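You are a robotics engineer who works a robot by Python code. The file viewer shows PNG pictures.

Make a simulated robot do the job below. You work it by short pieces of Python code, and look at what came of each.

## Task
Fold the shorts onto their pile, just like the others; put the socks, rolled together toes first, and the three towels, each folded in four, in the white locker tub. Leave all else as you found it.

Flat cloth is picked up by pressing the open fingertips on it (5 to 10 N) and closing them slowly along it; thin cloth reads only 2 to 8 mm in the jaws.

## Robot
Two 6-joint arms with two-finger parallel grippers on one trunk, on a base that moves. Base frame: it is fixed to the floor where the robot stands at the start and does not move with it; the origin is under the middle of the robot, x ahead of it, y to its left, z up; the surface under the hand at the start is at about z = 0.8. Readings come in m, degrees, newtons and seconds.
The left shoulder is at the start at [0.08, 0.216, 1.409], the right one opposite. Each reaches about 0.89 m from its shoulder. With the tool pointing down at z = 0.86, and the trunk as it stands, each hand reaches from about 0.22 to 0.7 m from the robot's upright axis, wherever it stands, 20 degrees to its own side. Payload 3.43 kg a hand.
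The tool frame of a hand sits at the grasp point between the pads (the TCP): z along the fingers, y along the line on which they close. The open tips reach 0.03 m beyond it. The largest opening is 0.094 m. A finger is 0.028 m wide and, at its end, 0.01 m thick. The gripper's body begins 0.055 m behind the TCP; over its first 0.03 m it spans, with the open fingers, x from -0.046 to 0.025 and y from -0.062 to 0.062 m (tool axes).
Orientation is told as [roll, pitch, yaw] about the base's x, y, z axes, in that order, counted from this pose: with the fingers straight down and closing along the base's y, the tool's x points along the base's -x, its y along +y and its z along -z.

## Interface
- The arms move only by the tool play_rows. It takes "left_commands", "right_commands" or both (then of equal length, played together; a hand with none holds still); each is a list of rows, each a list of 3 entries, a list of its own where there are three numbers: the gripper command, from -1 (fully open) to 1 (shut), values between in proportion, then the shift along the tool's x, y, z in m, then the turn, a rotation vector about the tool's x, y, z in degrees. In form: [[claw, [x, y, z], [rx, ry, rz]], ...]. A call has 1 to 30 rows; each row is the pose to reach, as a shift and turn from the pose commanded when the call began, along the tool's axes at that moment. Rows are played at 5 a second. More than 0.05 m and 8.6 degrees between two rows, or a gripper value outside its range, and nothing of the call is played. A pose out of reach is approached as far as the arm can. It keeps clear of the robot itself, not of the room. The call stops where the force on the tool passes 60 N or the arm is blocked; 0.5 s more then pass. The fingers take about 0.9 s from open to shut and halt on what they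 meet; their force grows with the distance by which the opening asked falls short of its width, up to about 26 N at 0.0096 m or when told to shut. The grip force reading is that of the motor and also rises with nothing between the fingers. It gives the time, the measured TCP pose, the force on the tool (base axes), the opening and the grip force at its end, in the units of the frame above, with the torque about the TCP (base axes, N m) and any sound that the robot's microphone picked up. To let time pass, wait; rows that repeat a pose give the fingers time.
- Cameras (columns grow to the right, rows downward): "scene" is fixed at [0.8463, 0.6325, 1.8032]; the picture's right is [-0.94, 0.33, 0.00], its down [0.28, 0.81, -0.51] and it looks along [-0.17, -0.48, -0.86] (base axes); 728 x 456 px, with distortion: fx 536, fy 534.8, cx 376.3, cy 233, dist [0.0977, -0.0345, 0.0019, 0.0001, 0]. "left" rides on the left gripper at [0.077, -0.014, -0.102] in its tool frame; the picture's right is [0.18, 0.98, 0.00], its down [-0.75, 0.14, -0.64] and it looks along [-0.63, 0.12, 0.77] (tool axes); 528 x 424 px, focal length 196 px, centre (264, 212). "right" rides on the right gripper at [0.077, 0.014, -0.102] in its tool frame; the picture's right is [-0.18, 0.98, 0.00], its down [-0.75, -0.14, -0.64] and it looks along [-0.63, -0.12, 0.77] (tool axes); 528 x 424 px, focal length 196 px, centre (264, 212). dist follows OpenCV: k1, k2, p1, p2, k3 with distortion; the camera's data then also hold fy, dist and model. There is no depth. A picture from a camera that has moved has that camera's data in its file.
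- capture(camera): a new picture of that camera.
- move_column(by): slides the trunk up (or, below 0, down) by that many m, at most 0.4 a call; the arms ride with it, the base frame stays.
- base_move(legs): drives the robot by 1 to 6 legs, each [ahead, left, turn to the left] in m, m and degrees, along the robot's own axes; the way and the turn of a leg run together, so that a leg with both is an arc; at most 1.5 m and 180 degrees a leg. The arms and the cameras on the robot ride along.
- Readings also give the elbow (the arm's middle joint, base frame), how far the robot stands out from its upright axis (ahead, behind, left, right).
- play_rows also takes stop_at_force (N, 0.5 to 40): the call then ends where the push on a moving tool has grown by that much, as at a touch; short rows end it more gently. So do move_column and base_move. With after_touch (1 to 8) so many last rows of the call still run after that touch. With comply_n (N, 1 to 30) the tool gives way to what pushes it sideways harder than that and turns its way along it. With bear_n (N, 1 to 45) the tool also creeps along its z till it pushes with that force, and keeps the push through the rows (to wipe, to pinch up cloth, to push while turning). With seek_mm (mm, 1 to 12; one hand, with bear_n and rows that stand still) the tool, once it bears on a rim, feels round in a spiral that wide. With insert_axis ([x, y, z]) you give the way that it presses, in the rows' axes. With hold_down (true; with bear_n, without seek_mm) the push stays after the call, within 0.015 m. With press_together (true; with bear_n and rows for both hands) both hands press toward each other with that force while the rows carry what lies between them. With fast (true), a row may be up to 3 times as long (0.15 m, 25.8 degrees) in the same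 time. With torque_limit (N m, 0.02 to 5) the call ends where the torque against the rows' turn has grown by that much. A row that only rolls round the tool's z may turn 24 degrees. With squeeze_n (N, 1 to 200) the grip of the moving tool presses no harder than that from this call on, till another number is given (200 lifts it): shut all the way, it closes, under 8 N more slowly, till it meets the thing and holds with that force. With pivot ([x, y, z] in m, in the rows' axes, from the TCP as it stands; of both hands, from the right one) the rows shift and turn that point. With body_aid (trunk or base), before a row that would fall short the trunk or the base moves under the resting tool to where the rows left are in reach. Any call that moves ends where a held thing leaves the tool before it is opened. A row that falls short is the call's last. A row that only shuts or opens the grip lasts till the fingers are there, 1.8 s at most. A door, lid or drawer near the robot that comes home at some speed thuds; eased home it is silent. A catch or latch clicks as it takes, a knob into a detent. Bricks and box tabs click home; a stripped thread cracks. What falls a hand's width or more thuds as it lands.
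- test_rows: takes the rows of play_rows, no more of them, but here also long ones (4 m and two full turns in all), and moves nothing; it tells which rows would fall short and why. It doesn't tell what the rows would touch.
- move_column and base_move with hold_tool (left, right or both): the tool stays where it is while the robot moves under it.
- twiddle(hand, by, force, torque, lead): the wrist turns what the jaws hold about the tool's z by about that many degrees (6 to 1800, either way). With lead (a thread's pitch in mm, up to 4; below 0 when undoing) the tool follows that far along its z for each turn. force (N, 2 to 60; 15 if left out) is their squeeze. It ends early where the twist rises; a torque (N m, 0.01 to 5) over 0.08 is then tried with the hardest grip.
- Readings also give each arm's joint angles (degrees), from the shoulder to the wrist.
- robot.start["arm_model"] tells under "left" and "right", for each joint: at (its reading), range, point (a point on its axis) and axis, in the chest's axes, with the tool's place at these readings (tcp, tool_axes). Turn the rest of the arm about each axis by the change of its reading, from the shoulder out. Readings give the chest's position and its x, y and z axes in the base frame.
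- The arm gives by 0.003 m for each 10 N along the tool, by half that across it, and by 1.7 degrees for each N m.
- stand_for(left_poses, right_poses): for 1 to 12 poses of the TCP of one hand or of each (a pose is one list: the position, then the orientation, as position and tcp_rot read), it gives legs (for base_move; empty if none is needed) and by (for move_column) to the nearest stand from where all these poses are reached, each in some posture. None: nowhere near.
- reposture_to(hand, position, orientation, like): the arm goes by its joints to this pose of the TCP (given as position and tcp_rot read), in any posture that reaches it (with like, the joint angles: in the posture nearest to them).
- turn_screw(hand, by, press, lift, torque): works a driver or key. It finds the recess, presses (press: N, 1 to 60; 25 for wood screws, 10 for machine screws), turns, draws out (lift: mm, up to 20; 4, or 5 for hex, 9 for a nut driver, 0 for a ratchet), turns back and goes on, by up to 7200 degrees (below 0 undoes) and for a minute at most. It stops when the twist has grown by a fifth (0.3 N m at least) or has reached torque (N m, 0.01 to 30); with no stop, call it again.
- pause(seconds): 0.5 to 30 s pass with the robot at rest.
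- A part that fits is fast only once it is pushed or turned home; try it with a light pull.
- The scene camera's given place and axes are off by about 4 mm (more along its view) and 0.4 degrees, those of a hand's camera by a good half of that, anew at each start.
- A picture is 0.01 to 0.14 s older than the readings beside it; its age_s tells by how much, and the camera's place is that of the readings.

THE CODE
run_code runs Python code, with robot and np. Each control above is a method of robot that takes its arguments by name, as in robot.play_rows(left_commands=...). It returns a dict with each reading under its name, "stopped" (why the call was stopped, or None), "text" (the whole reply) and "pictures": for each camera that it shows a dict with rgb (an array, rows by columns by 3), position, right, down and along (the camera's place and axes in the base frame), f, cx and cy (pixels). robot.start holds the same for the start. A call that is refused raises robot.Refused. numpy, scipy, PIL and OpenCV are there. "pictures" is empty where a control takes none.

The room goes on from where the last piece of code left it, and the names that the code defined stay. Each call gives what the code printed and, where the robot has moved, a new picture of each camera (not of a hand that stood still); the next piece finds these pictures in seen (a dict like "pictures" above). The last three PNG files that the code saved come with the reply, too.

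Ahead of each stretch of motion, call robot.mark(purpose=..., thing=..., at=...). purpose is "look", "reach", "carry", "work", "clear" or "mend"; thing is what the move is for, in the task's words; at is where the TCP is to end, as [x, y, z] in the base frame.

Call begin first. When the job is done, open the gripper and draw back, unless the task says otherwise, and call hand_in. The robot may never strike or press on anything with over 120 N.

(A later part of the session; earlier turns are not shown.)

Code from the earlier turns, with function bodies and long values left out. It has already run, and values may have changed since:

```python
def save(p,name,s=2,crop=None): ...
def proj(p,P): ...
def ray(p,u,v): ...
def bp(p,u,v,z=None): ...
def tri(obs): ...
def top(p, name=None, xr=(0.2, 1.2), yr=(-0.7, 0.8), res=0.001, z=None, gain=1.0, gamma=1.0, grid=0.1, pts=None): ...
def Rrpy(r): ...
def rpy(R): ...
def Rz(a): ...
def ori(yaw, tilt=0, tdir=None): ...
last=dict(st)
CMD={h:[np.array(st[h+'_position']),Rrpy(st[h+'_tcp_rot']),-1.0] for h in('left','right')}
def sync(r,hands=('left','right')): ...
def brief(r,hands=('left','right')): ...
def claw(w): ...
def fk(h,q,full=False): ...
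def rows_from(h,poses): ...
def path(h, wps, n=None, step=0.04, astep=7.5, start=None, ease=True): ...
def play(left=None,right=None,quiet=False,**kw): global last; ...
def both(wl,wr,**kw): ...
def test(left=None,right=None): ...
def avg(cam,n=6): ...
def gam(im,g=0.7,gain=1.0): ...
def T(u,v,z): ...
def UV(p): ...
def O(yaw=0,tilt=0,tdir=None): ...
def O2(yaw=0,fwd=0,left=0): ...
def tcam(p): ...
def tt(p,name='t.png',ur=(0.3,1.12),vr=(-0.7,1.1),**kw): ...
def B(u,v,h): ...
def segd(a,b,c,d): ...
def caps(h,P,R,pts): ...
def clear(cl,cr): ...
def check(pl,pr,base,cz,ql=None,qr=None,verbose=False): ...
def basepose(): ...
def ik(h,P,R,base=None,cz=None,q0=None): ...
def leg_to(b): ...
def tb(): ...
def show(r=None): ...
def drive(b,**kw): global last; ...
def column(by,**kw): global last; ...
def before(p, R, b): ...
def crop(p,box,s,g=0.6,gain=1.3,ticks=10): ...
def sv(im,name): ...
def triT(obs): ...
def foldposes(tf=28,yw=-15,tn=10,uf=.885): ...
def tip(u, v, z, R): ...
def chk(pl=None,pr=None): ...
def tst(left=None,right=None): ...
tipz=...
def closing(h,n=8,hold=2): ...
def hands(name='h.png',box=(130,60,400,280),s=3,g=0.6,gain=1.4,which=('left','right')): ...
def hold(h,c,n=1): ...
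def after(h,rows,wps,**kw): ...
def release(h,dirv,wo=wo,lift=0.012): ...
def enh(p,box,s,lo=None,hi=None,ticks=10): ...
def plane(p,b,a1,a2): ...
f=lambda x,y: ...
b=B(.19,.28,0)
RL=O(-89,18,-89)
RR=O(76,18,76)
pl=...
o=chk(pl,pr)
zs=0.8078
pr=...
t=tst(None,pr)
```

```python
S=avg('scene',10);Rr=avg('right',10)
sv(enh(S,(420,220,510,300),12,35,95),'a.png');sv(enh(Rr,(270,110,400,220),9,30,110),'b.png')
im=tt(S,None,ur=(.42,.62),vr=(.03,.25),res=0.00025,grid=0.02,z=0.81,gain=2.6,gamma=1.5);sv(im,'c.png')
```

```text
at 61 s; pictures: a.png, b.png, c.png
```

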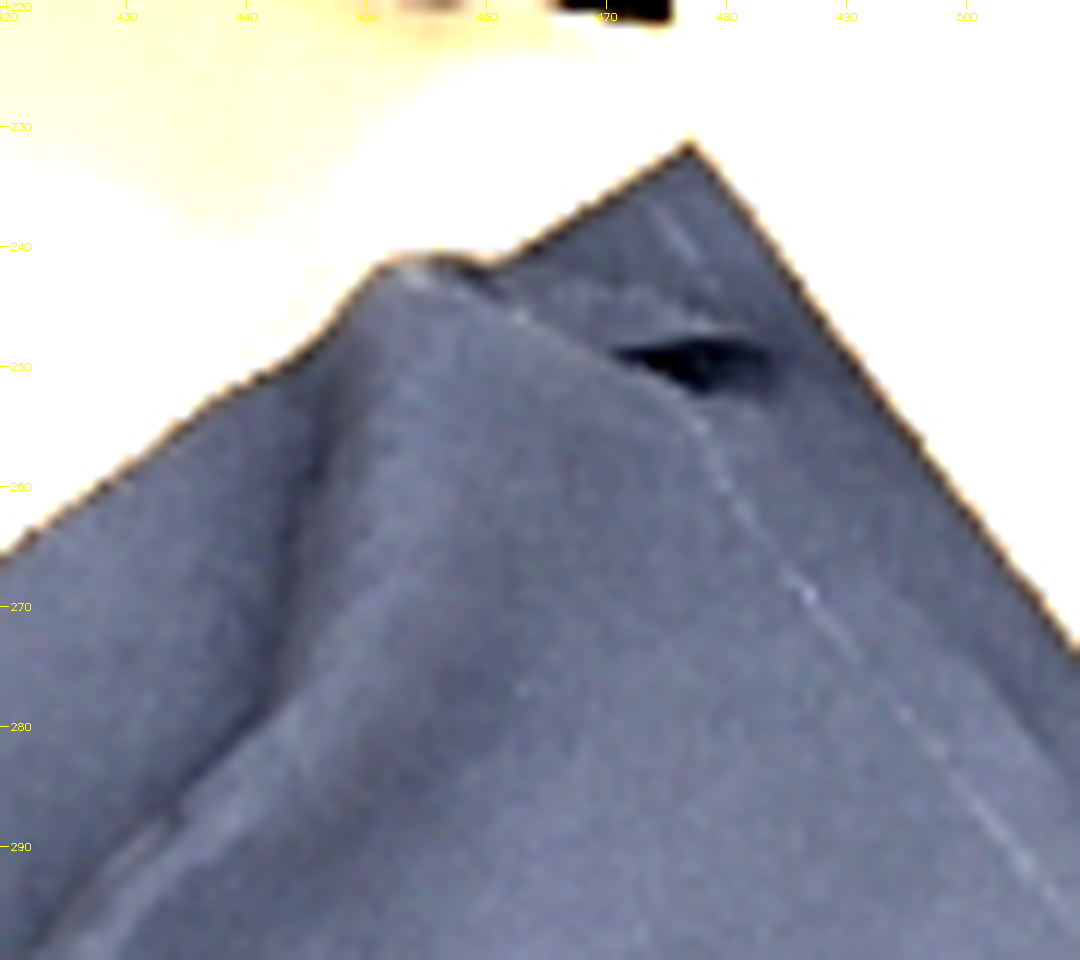

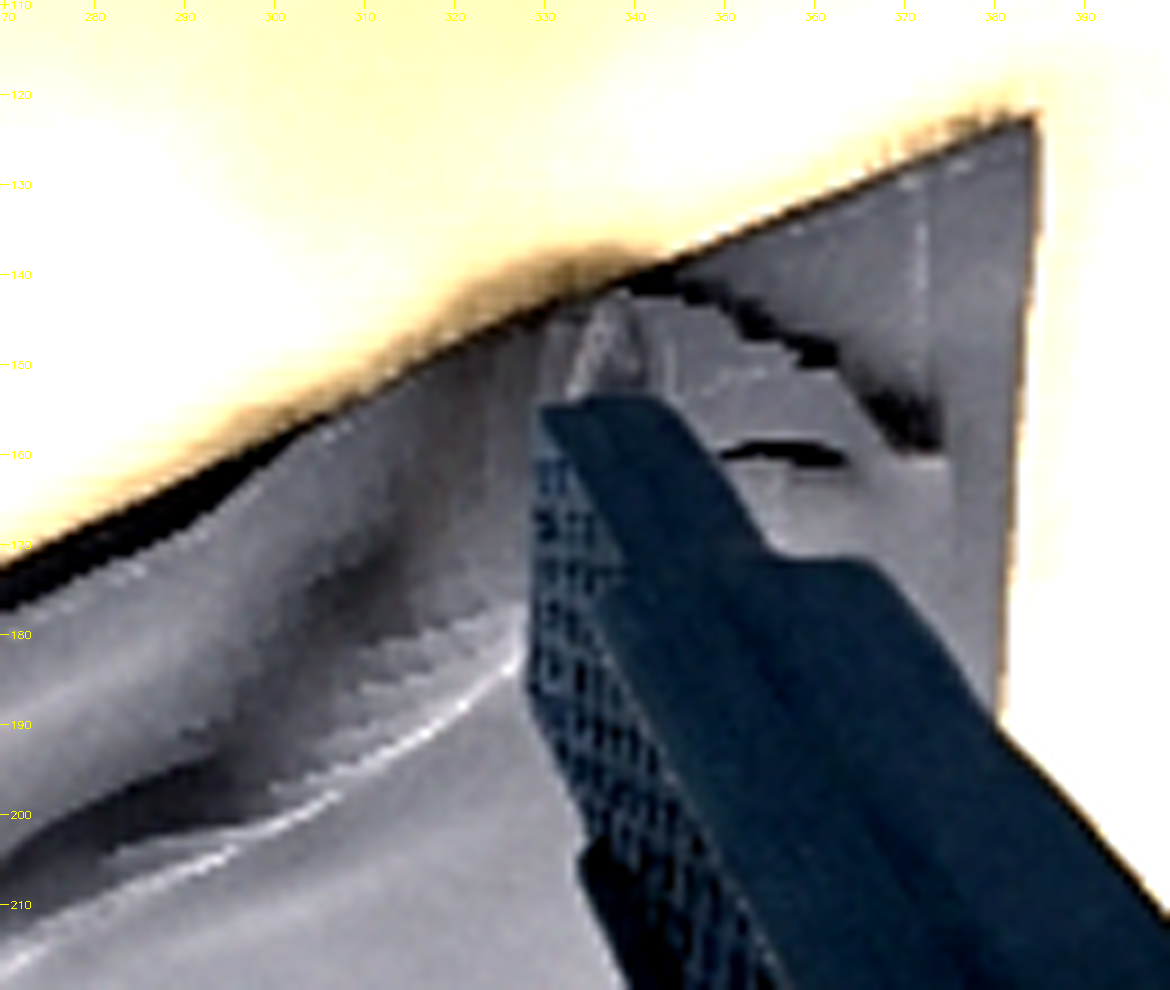

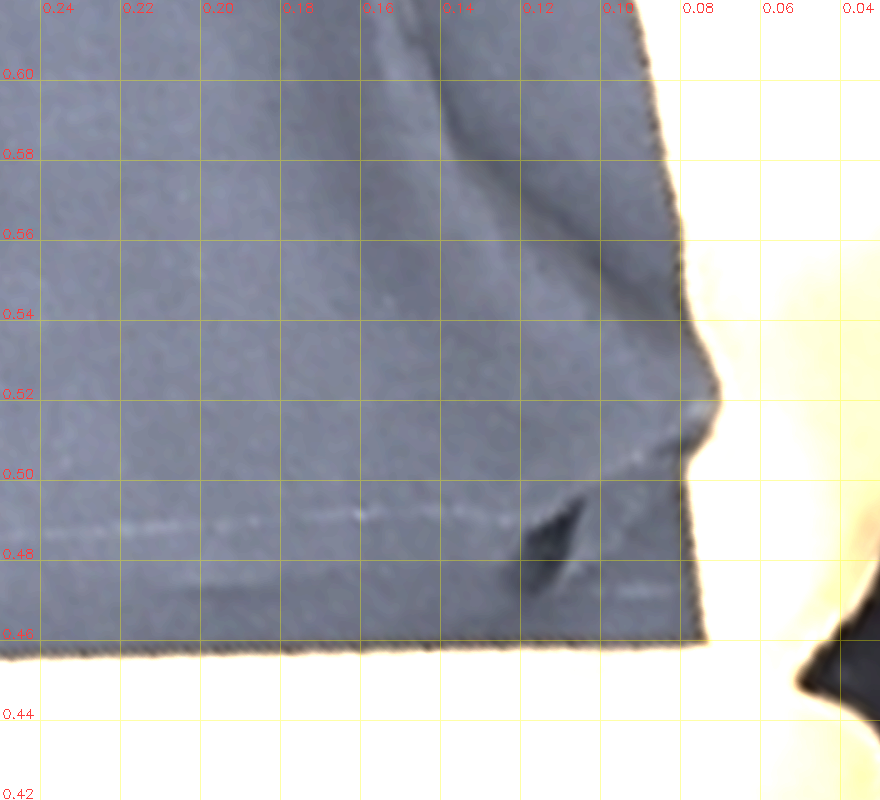

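```python
RR=O(98,10,98)
zs=0.8072
pr=path('right',[(tip(.635,.085,.87,RR),RR),(tip(.637,.112,.82,RR),RR),(tip(.62,.11,zs,RR),RR),(tip(.49,.088,zs-.001,RR),RR),(tip(.475,.085,.83,RR),RR),(tip(.56,.06,.90,RR),RR)],step=0.018)
t=tst(None,pr);print(t,len(pr))
if 'every row' in t:
    robot.mark(purpose='mend',thing='the shorts',at=list(pr[-1][0]))
    play(right=pr);show()
    S=avg('scene',4);sv(enh(S,(290,220,570,456),5,25,100),'a.png')
    Rr=avg('right',4);sv(enh(Rr,(100,0,528,250),3,25,110),'b.png')
```

```text
every row is in reach 28
t 67.3 stopped: None base [0.1504, 0.3068, 8.3] chest [0.1474, 0.3048, 1.4088]
  right [0.5464, 0.1349, 0.932] [-0.1, -9.9, 106.2] F [-0.5, -0.6, 0.1] open 0.094 gf 0.0 q [8.5, -7.2, 0.0, 120.1, 10.6, -115.2, -102.2]
  > right joints allow a turn about the tool's z of: [270.0, -70.0]
  > stops so far: 1
base(table) [ 0.19   0.28  -0.081] cz 1.4088 | left uvz [0.6547 0.355  0.8387] open 0.0597 | right uvz [0.5601 0.0551 0.932 ] open 0.094
at 67 s; pictures: scene, right, a.png, b.png
```

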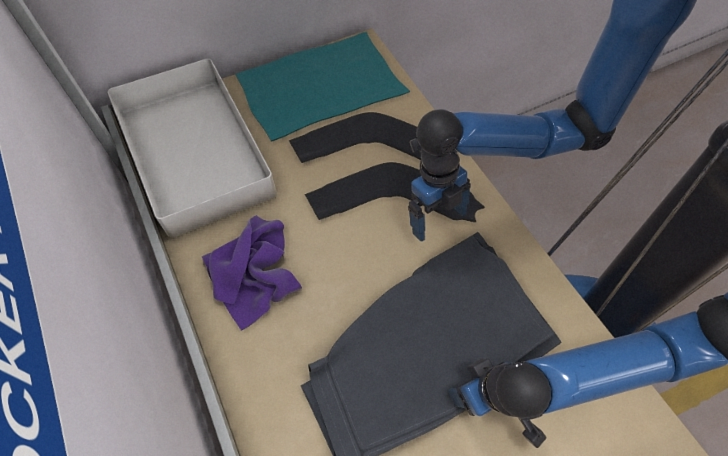

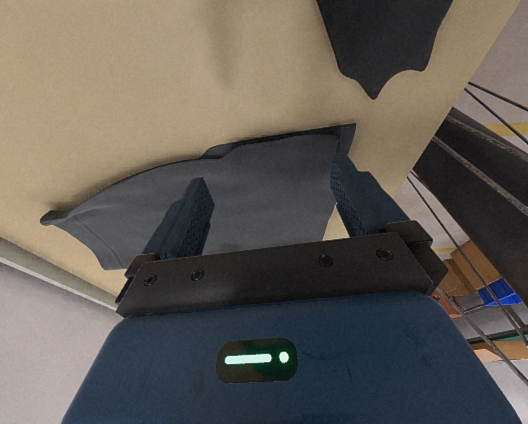

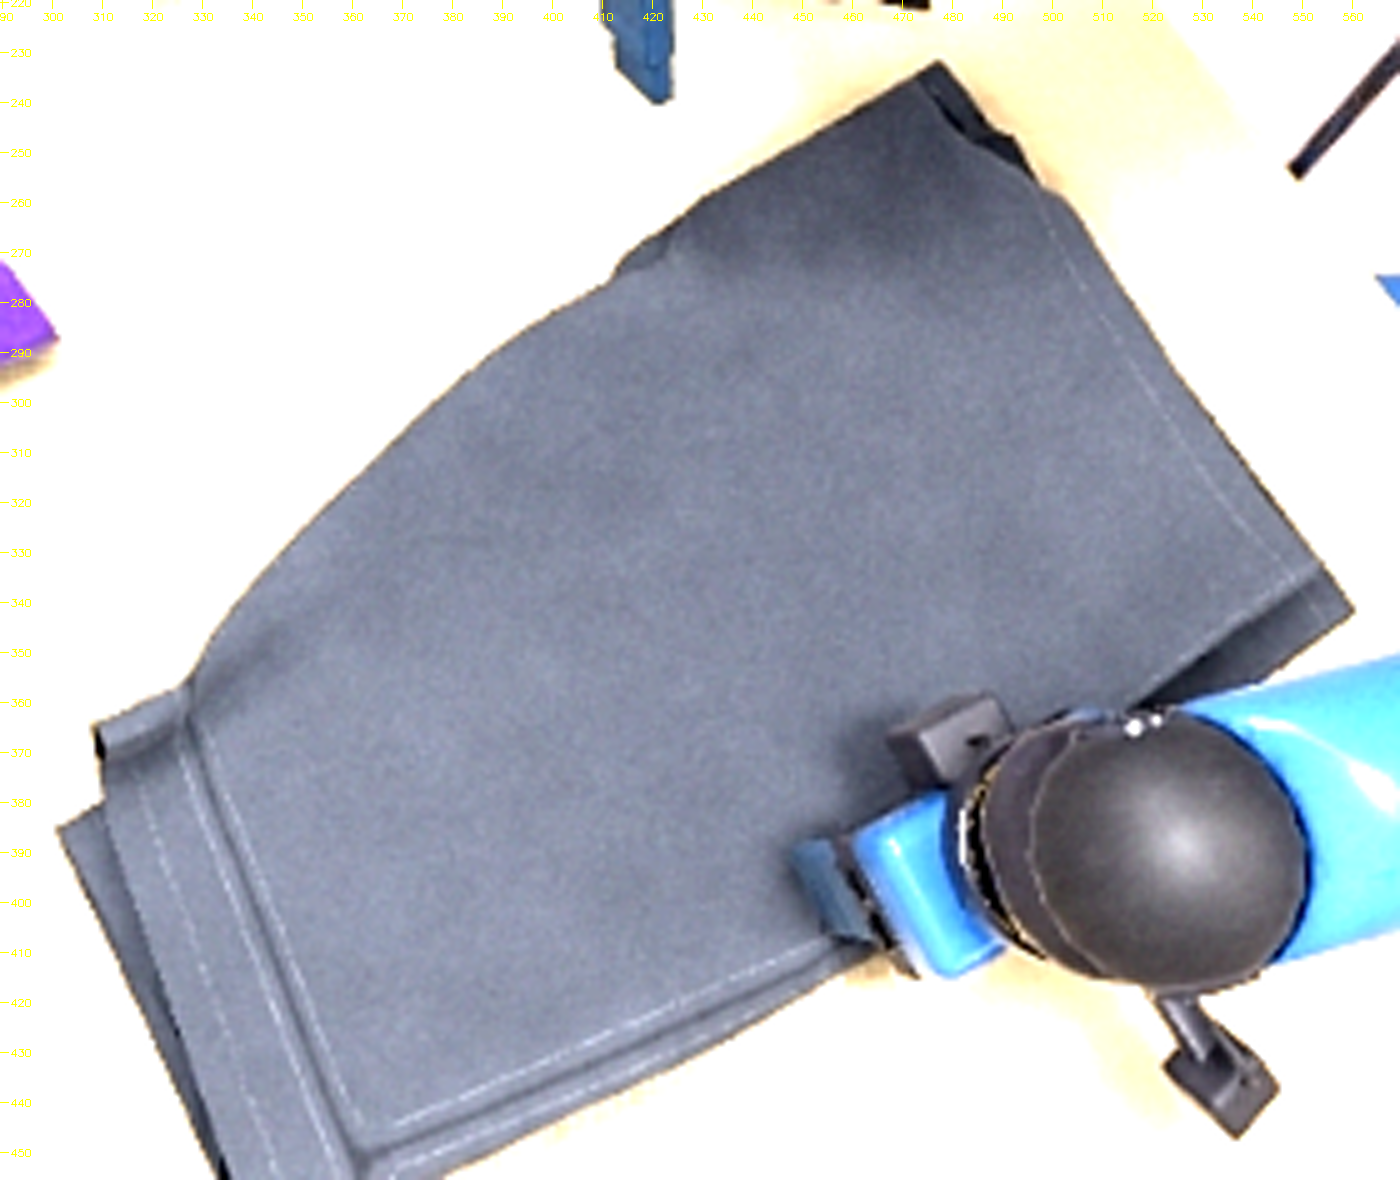

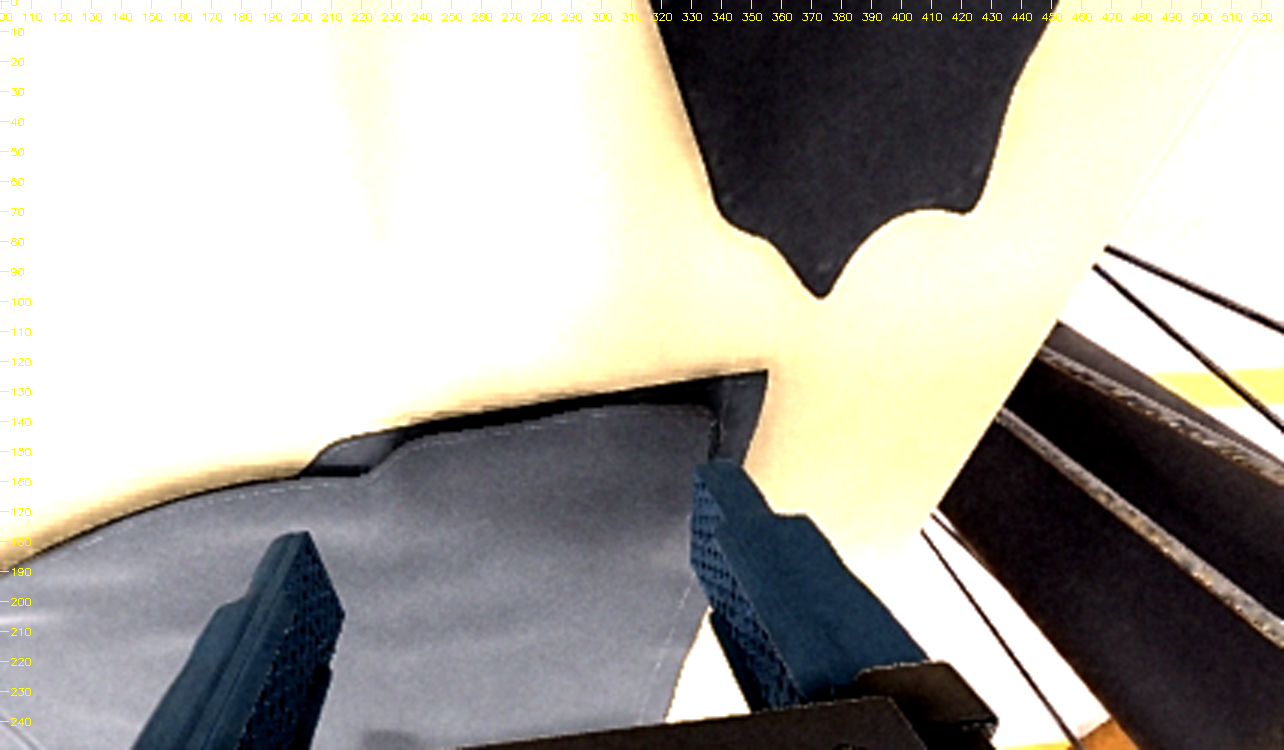

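```python
S=avg('scene',8);Rr=avg('right',8)
im=tt(S,None,ur=(.42,.96),vr=(.03,.42),res=0.0005,grid=0.05,z=0.806,gain=2.6,gamma=1.5);sv(im,'a.png')
sv(enh(Rr,(25,180,145,280),8,25,120),'b.png');sv(enh(S,(290,340,370,420),10,25,100),'c.png')
```

```text
at 67 s; pictures: a.png, b.png, c.png
```

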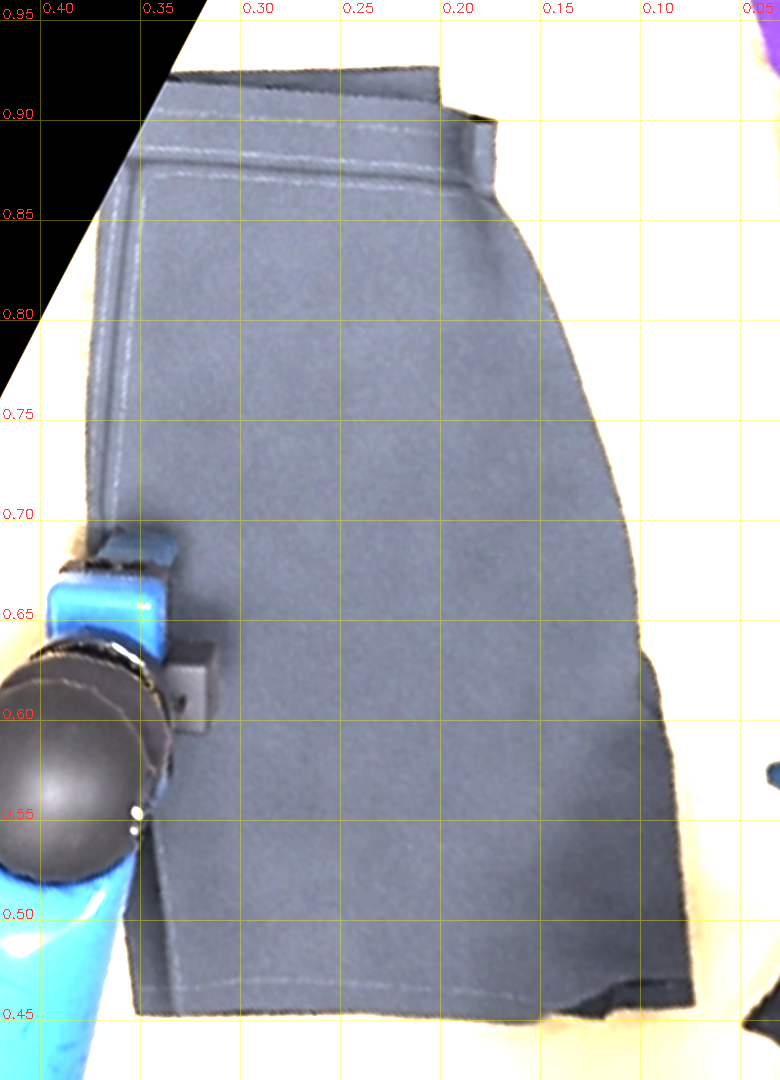

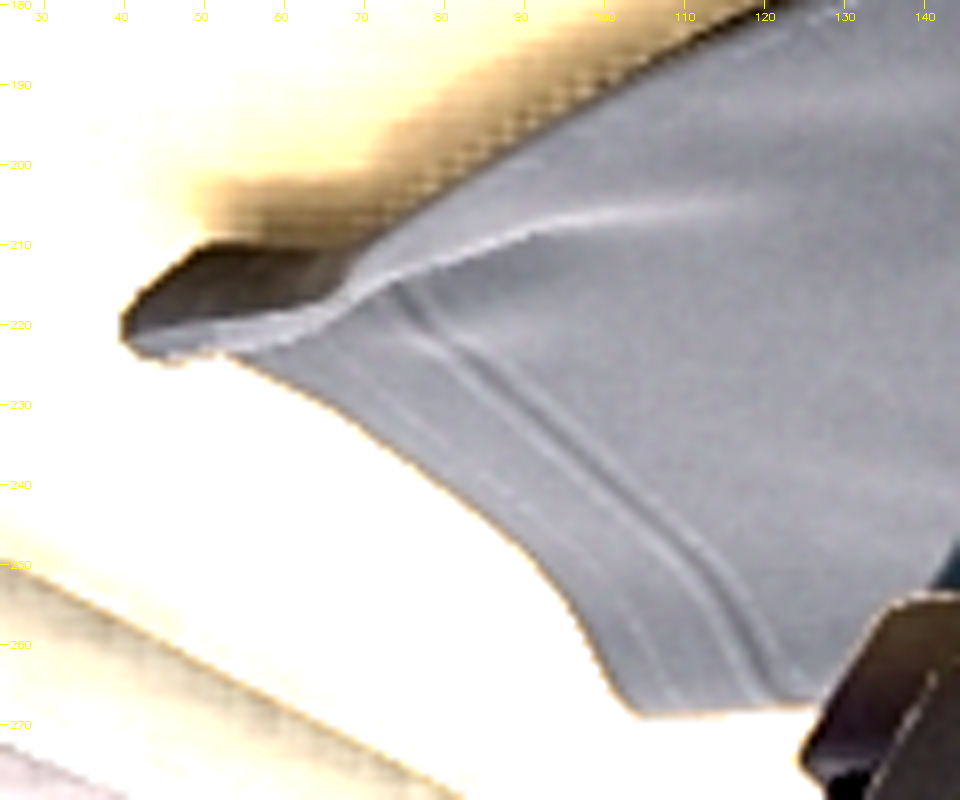

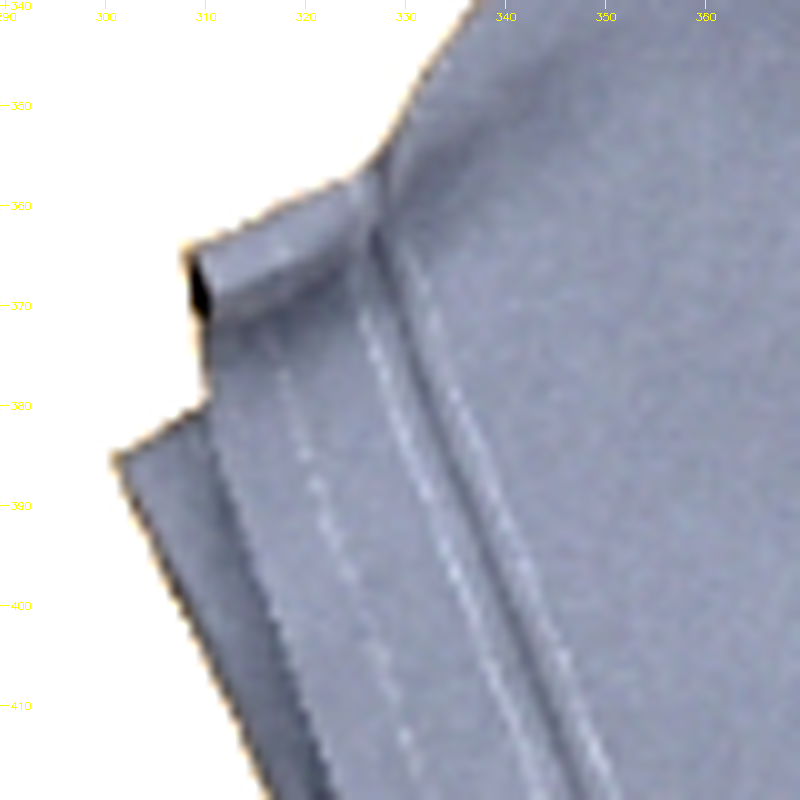

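```python
print(triT([(S,308.5,365),(Rr,40.5,220.5)]),triT([(S,325,357.5),(Rr,66,217)]),UV(bp(S,300.5,385.3,.806)))
Rg=O(0,18)
print(ik('right',tip(.885,.182,.815,Rg),Rg)[:2],ik('right',tip(.91,.2,.815,Rg),Rg)[:2])
print(check([CMD['left']],[(tip(.91,.2,.815,Rg),Rg)],basepose(),1.4088))
```

```text
(array([0.9004, 0.1796, 0.8277]), [0.0008, 0.0008]) (array([0.8668, 0.1801, 0.8222]), [0.0004, 0.0004]) [0.9272155  0.20065527 0.806     ]
(array([-12.3,  38.4,   0. ,  38.9,  -4.3, -59.8,  13.8]), 0.0) (array([-13.4,  51.9,   0. ,  12.5,  -5.6, -46.2,  16.6]), 4.9)
[(0.0, 4.9, np.float64(0.142))]
at 67 s; pictures: none, as the robot has not moved
```

```python
Rg=O(-4,24);wg=claw(.036)
pg=tip(.882,.186,.815,Rg)
pr=path('right',[(tip(.76,.13,.90,O(35,16)),O(35,16),wg),(pg+T(-.012,0,.035),Rg),(pg,Rg)])
t=tst(None,pr);print(t,len(pr));chk(None,pr)
if 'every row' in t:
    robot.mark(purpose='mend',thing='the shorts',at=list(pg))
    play(right=pr);show()
    Rr=avg('right',3);sv(enh(Rr,(170,90,370,250),5,25,120),'b.png')
```

```text
every row is in reach 16
rows 16 ik err L/R 0.0 0.0 min clear 0.124 at 14
t 70.9 stopped: None base [0.1504, 0.3068, 8.3] chest [0.1477, 0.3049, 1.4088]
  right [0.8328, 0.3101, 0.8479] [0.1, -24.2, 4.0] F [0.7, 1.3, -0.3] open 0.0357 gf 0.1 q [-14.1, 32.0, 0.0, 49.1, -8.6, -58.2, 21.3]
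  > right joints allow a turn about the tool's z of: [150.0, -190.0]
  > stops so far: 1
base(table) [ 0.19   0.281 -0.08 ] cz 1.4088 | left uvz [0.6548 0.355  0.8386] open 0.0597 | right uvz [0.8687 0.1874 0.8479] open 0.0357
at 71 s; pictures: scene, right, b.png
```

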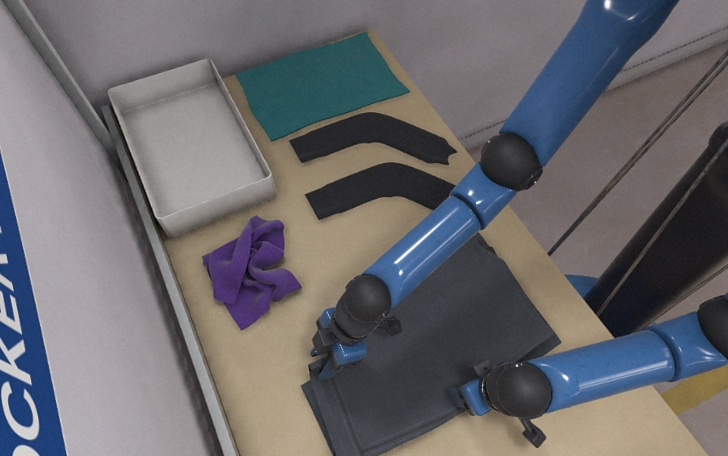

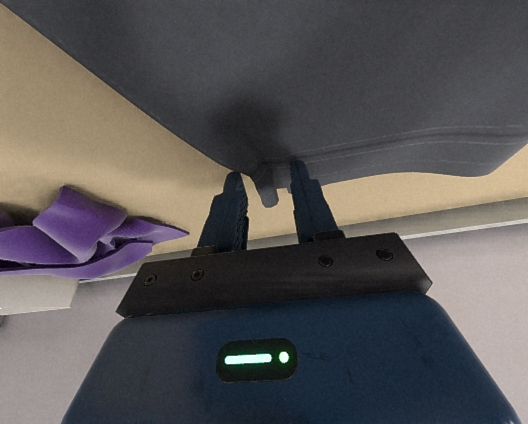

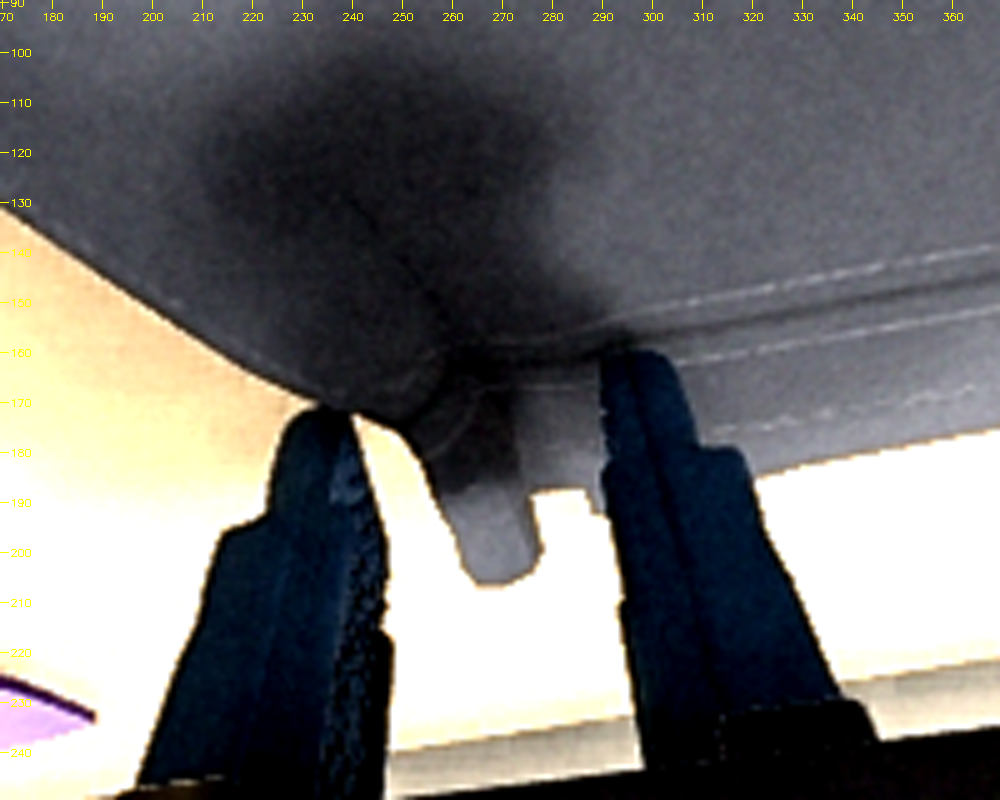

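```python
r=play(right=hold('right',claw(.002),1));
p0=CMD['right'][0];c=CMD['right'][2]
pr=[(p0+T(.026*f,.015*f,.003*min(1,2*f)),Rg,c) for f in(.15,.45,.8,1,1)]
play(right=pr,quiet=True)
RR=O(88,15,88)
pr=hold('right',claw(.03),1)
pr=after('right',pr,[(pr[-1][0]+T(-.012,-.003,.04),Rg,claw(.04)),(tip(.75,.11,.90,O(50,16)),O(50,16),claw(.06)),(tip(.656,.11,.86,RR),RR)])
t=tst(None,pr);print(t,len(pr))
play(right=pr);show()
S=avg('scene',4);im=tt(S,None,ur=(.42,.96),vr=(.03,.42),res=0.0005,grid=0.05,z=0.806,gain=2.6,gamma=1.5);sv(im,'a.png')
```

```text
t 71.6 stopped: None base [0.1503, 0.3068, 8.3] chest [0.147, 0.3048, 1.4088]
  right [0.8325, 0.3099, 0.848] [0.1, -24.2, 4.0] F [0.7, 1.6, -0.4] open 0.0037 gf 5.3 q [-14.1, 32.0, 0.0, 49.0, -8.6, -58.2, 21.3]
  > right joints allow a turn about the tool's z of: [150.0, -190.0]
  > stops so far: 1
every row is in reach 16
t 77.6 stopped: None base [0.1503, 0.3068, 8.3] chest [0.1473, 0.3048, 1.4088]
  right [0.6332, 0.1953, 0.8922] [-0.2, -14.9, 96.1] F [1.3, 0.3, 0.6] open 0.0597 gf 0.1 q [2.2, 4.6, 0.0, 99.2, 15.4, -103.2, -86.5]
  > right joints allow a turn about the tool's z of: [250.0, -80.0]
  > stops so far: 1
base(table) [ 0.19   0.281 -0.08 ] cz 1.4088 | left uvz [0.6547 0.355  0.8386] open 0.0597 | right uvz [0.6547 0.1024 0.8922] open 0.0597
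at 78 s; pictures: scene, right, a.png
```

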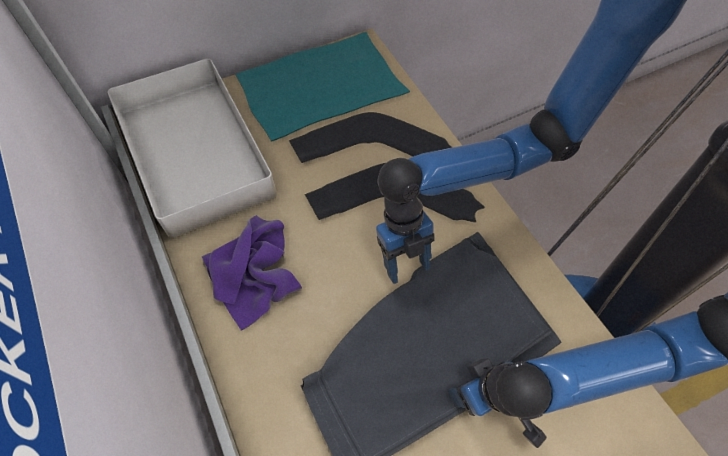

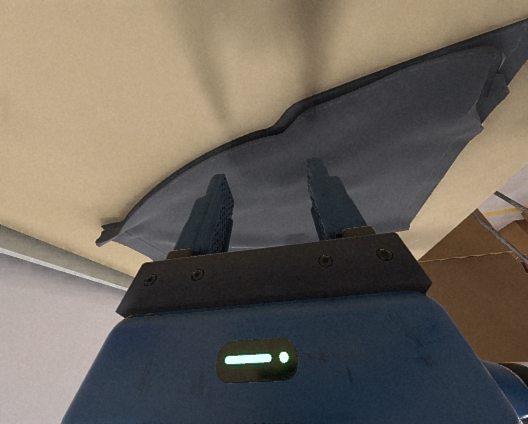

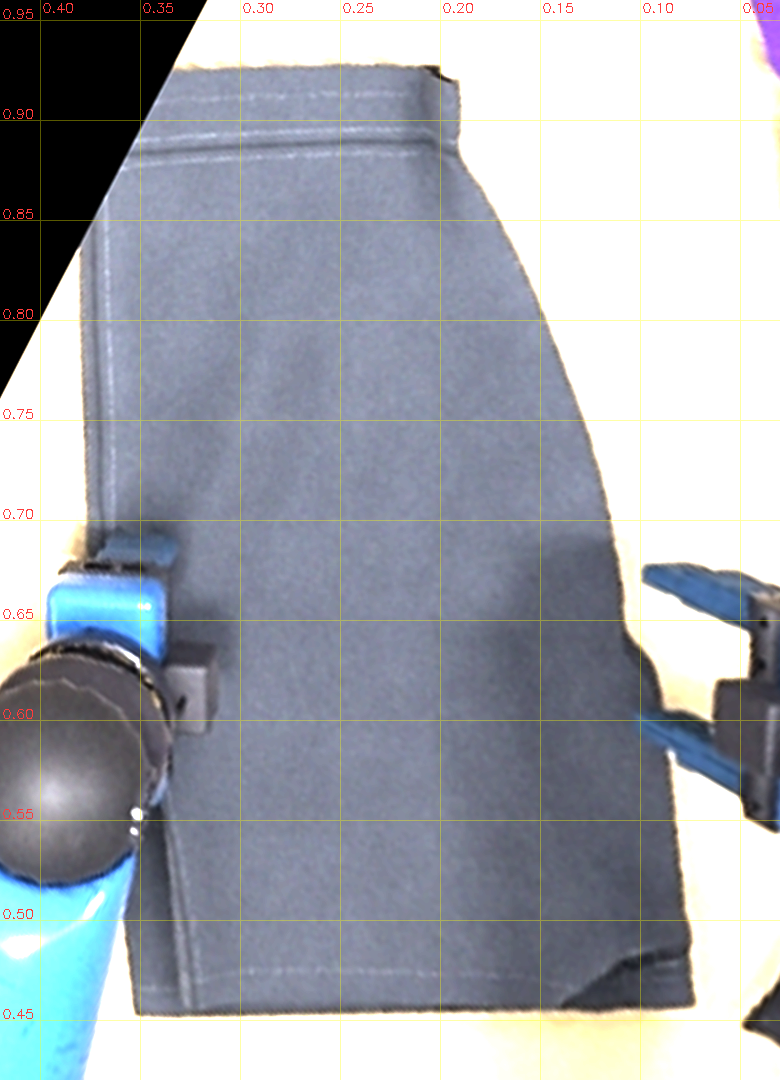

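```python
RR=O(91,15,91)
pg=tip(.659,.142,.809,RR)
robot.mark(purpose='reach',thing='the shorts',at=list(pg))
pr=path('right',[(tip(.658,.135,.83,RR),RR),(pg,RR)],step=0.02)
play(right=pr,quiet=True)
def pinch(hs,F=8,n=4,pre=5):
    D={}
    for h in hs:
        p,R,c=CMD[h];D[h]=[(p,R,c)]*pre
    play(bear_n=F,quiet=True,**D)
    print('contact',[(h,tipz(h),last[h+'_force']) for h in hs])
    r=play(bear_n=F,**{h:closing(h,n,0) for h in hs});show();return r
robot.mark(purpose='work',thing='the shorts',at=list(pg))
pinch(['left','right']);hands();
```

```text
contact [('left', array([0.6555, 0.3449, 0.8048]), [0.2, -1.2, 6.3]), ('right', array([0.658 , 0.1436, 0.8049]), [0.2, -0.5, 5.2])]
t 84.2 stopped: None base [0.1503, 0.3068, 8.3] chest [0.1458, 0.3046, 1.4089]
  left [0.5976, 0.4435, 0.8366] [0.3, -18.1, -80.8] F [1.0, -1.2, 8.8] open 0.0078 gf 17.6 q [-11.6, 5.8, 0.0, 87.1, 17.6, -88.6, -77.1]
  right [0.632, 0.2296, 0.8363] [-0.2, -14.7, 99.6] F [-0.2, -0.4, 7.1] open 0.0099 gf 26.2 q [-2.9, 5.6, 0.0, 87.9, 14.7, -92.8, -87.6]
  > left joints allow a turn about the tool's z of: [90.0, -250.0]
  > right joints allow a turn about the tool's z of: [260.0, -80.0]
  > stops so far: 1
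base(table) [ 0.188  0.281 -0.075] cz 1.4089 | left uvz [0.6551 0.3532 0.8366] open 0.0078 | right uvz [0.6584 0.1365 0.8363] open 0.0099
at 84 s; pictures: scene, right, left, h.png
```

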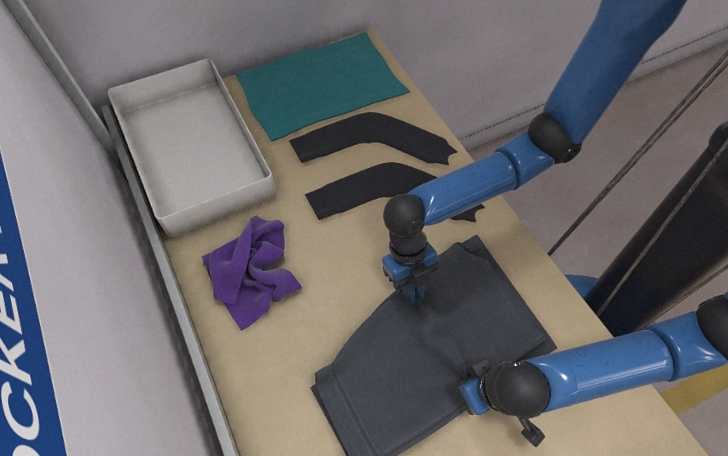

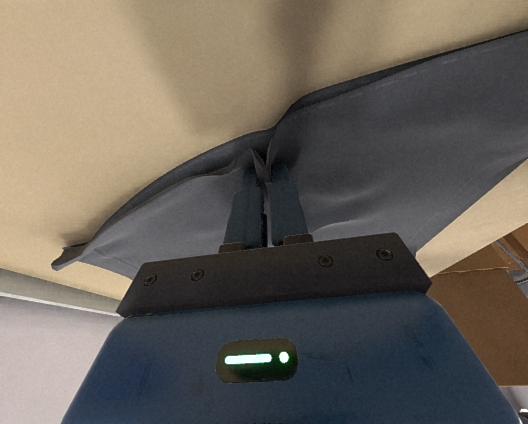

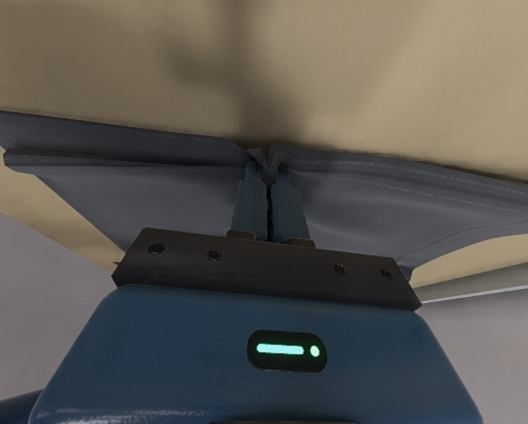

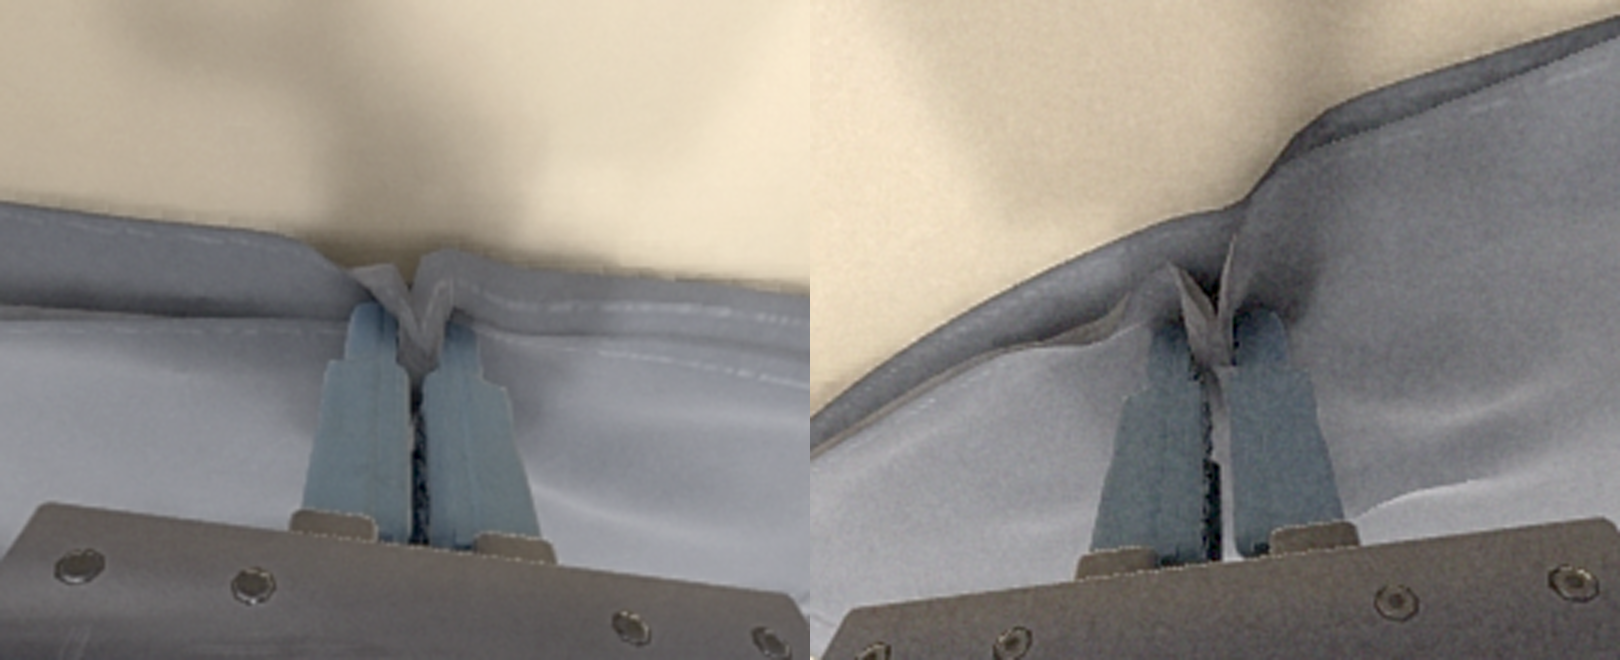

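```python
S=avg('scene',6);Rr=avg('right',8);Ll=avg('left',6)
sv(enh(Rr,(170,70,370,220),6,20,110),'a.png')
a=tt(Rr,None,ur=(.56,.76),vr=(.05,.2),res=0.0002,grid=0.01,z=0.803,gain=2.4,gamma=1.2);sv(a,'b.png')
im=tt(S,None,ur=(.42,.96),vr=(.03,.42),res=0.0005,grid=0.05,z=0.806,gain=2.6,gamma=1.5);sv(im,'c.png')
```

```text
at 84 s; pictures: a.png, b.png, c.png
```

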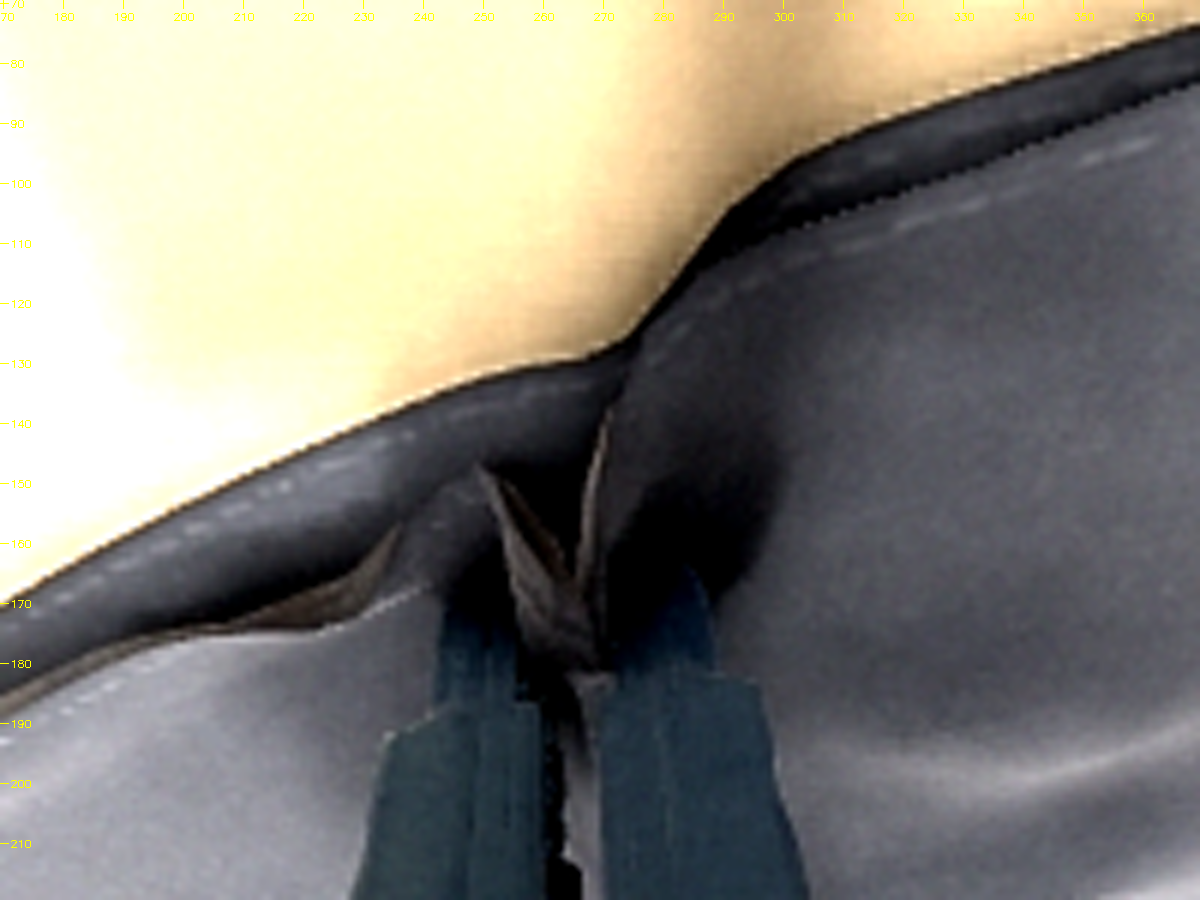

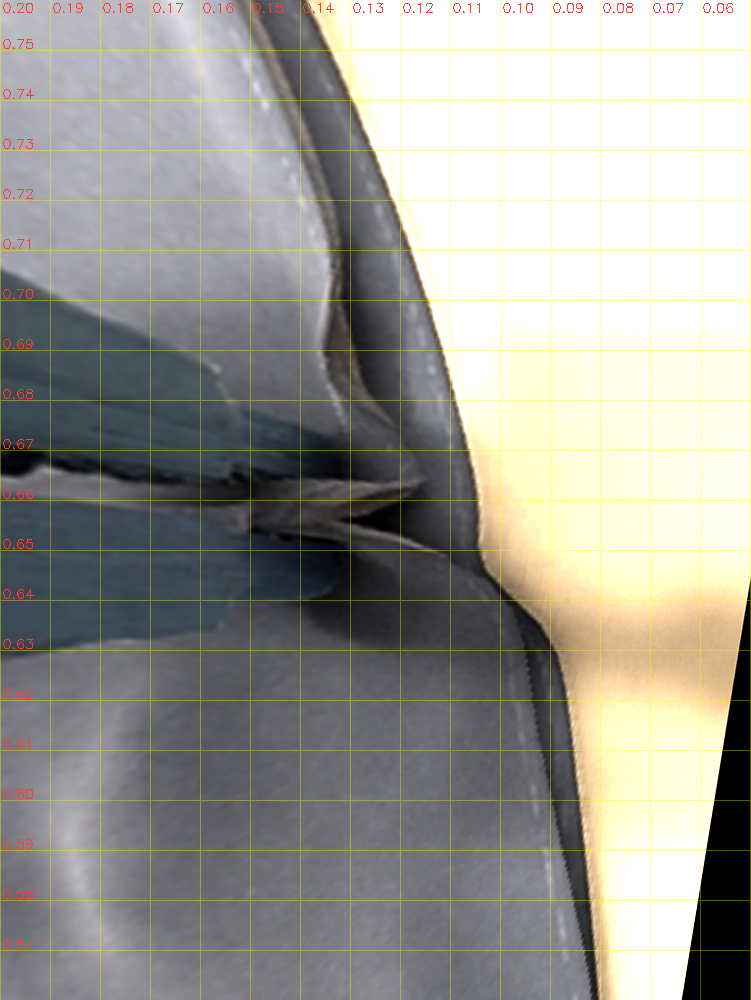

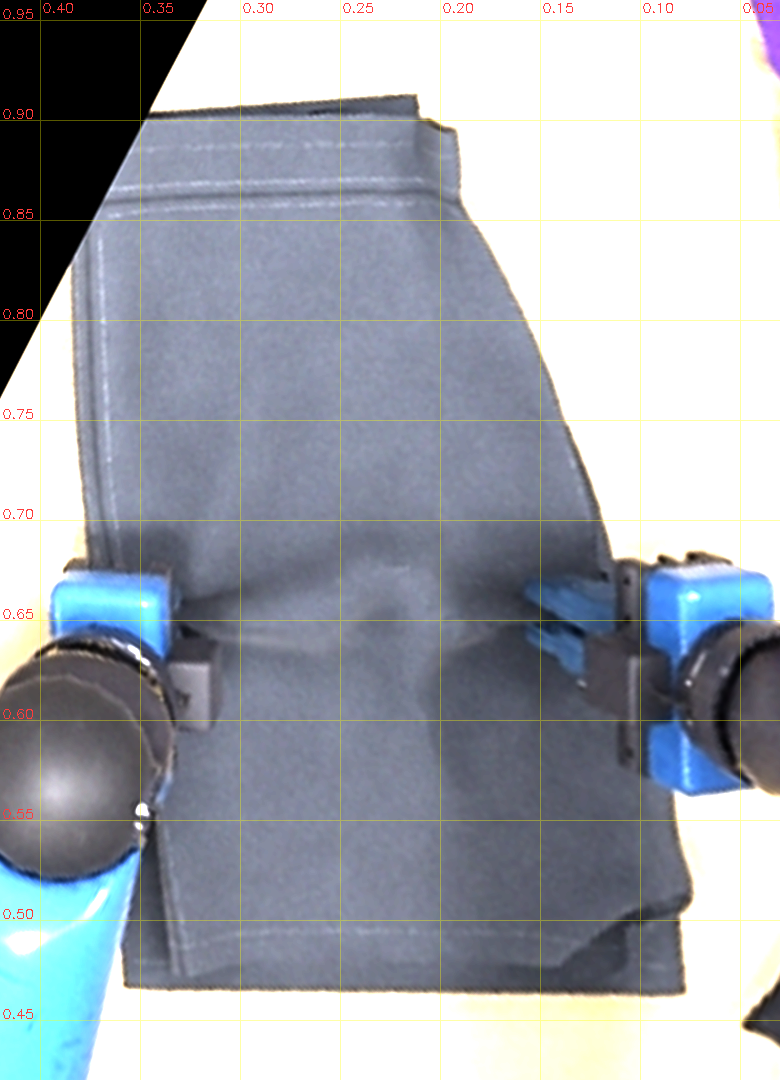

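```python
p,R,c=CMD['right']
R2_=O(108,12,108);pg=tip(.653,.119,.806,R2_)
w6=claw(.06)
robot.mark(purpose='mend',thing='the shorts',at=list(pg))
pr=[(p+T(0,.004,.004),R,c),(p+T(0,.009,.006),R,c),(p+T(0,.009,.007),R,c)]
play(right=pr,quiet=True)
p=CMD['right'][0]
pr=[(p+T(0,0,.001),R,w6),(p+T(0,0,.002),R,w6),(p+T(0,-.002,.003),R,w6)]
pr=after('right',pr,[(pg+T(0,.002,.009),R2_),(pg+T(0,0,.002),R2_)],step=0.012,astep=5)
play(right=pr);print(tipz('right'))
Rr=avg('right',5)
sv(enh(Rr,(170,70,370,220),6,20,110),'a.png')
a=tt(Rr,None,ur=(.56,.76),vr=(.05,.2),res=0.0002,grid=0.01,z=0.803,gain=2.4,gamma=1.2);sv(a,'b.png')
```

```text
t 86.9 stopped: None base [0.1503, 0.3068, 8.3] chest [0.1465, 0.3046, 1.4088]
  right [0.6311, 0.2061, 0.8365] [0.1, -12.5, 115.8] F [-0.1, 0.8, 1.6] open 0.0602 gf 0.1 q [-1.0, 6.9, 0.0, 86.7, 12.0, -97.2, -105.5]
  > right joints allow a turn about the tool's z of: [270.0, -60.0]
  > stops so far: 1
[0.6521 0.1196 0.8046]
at 87 s; pictures: scene, right, a.png, b.png
```

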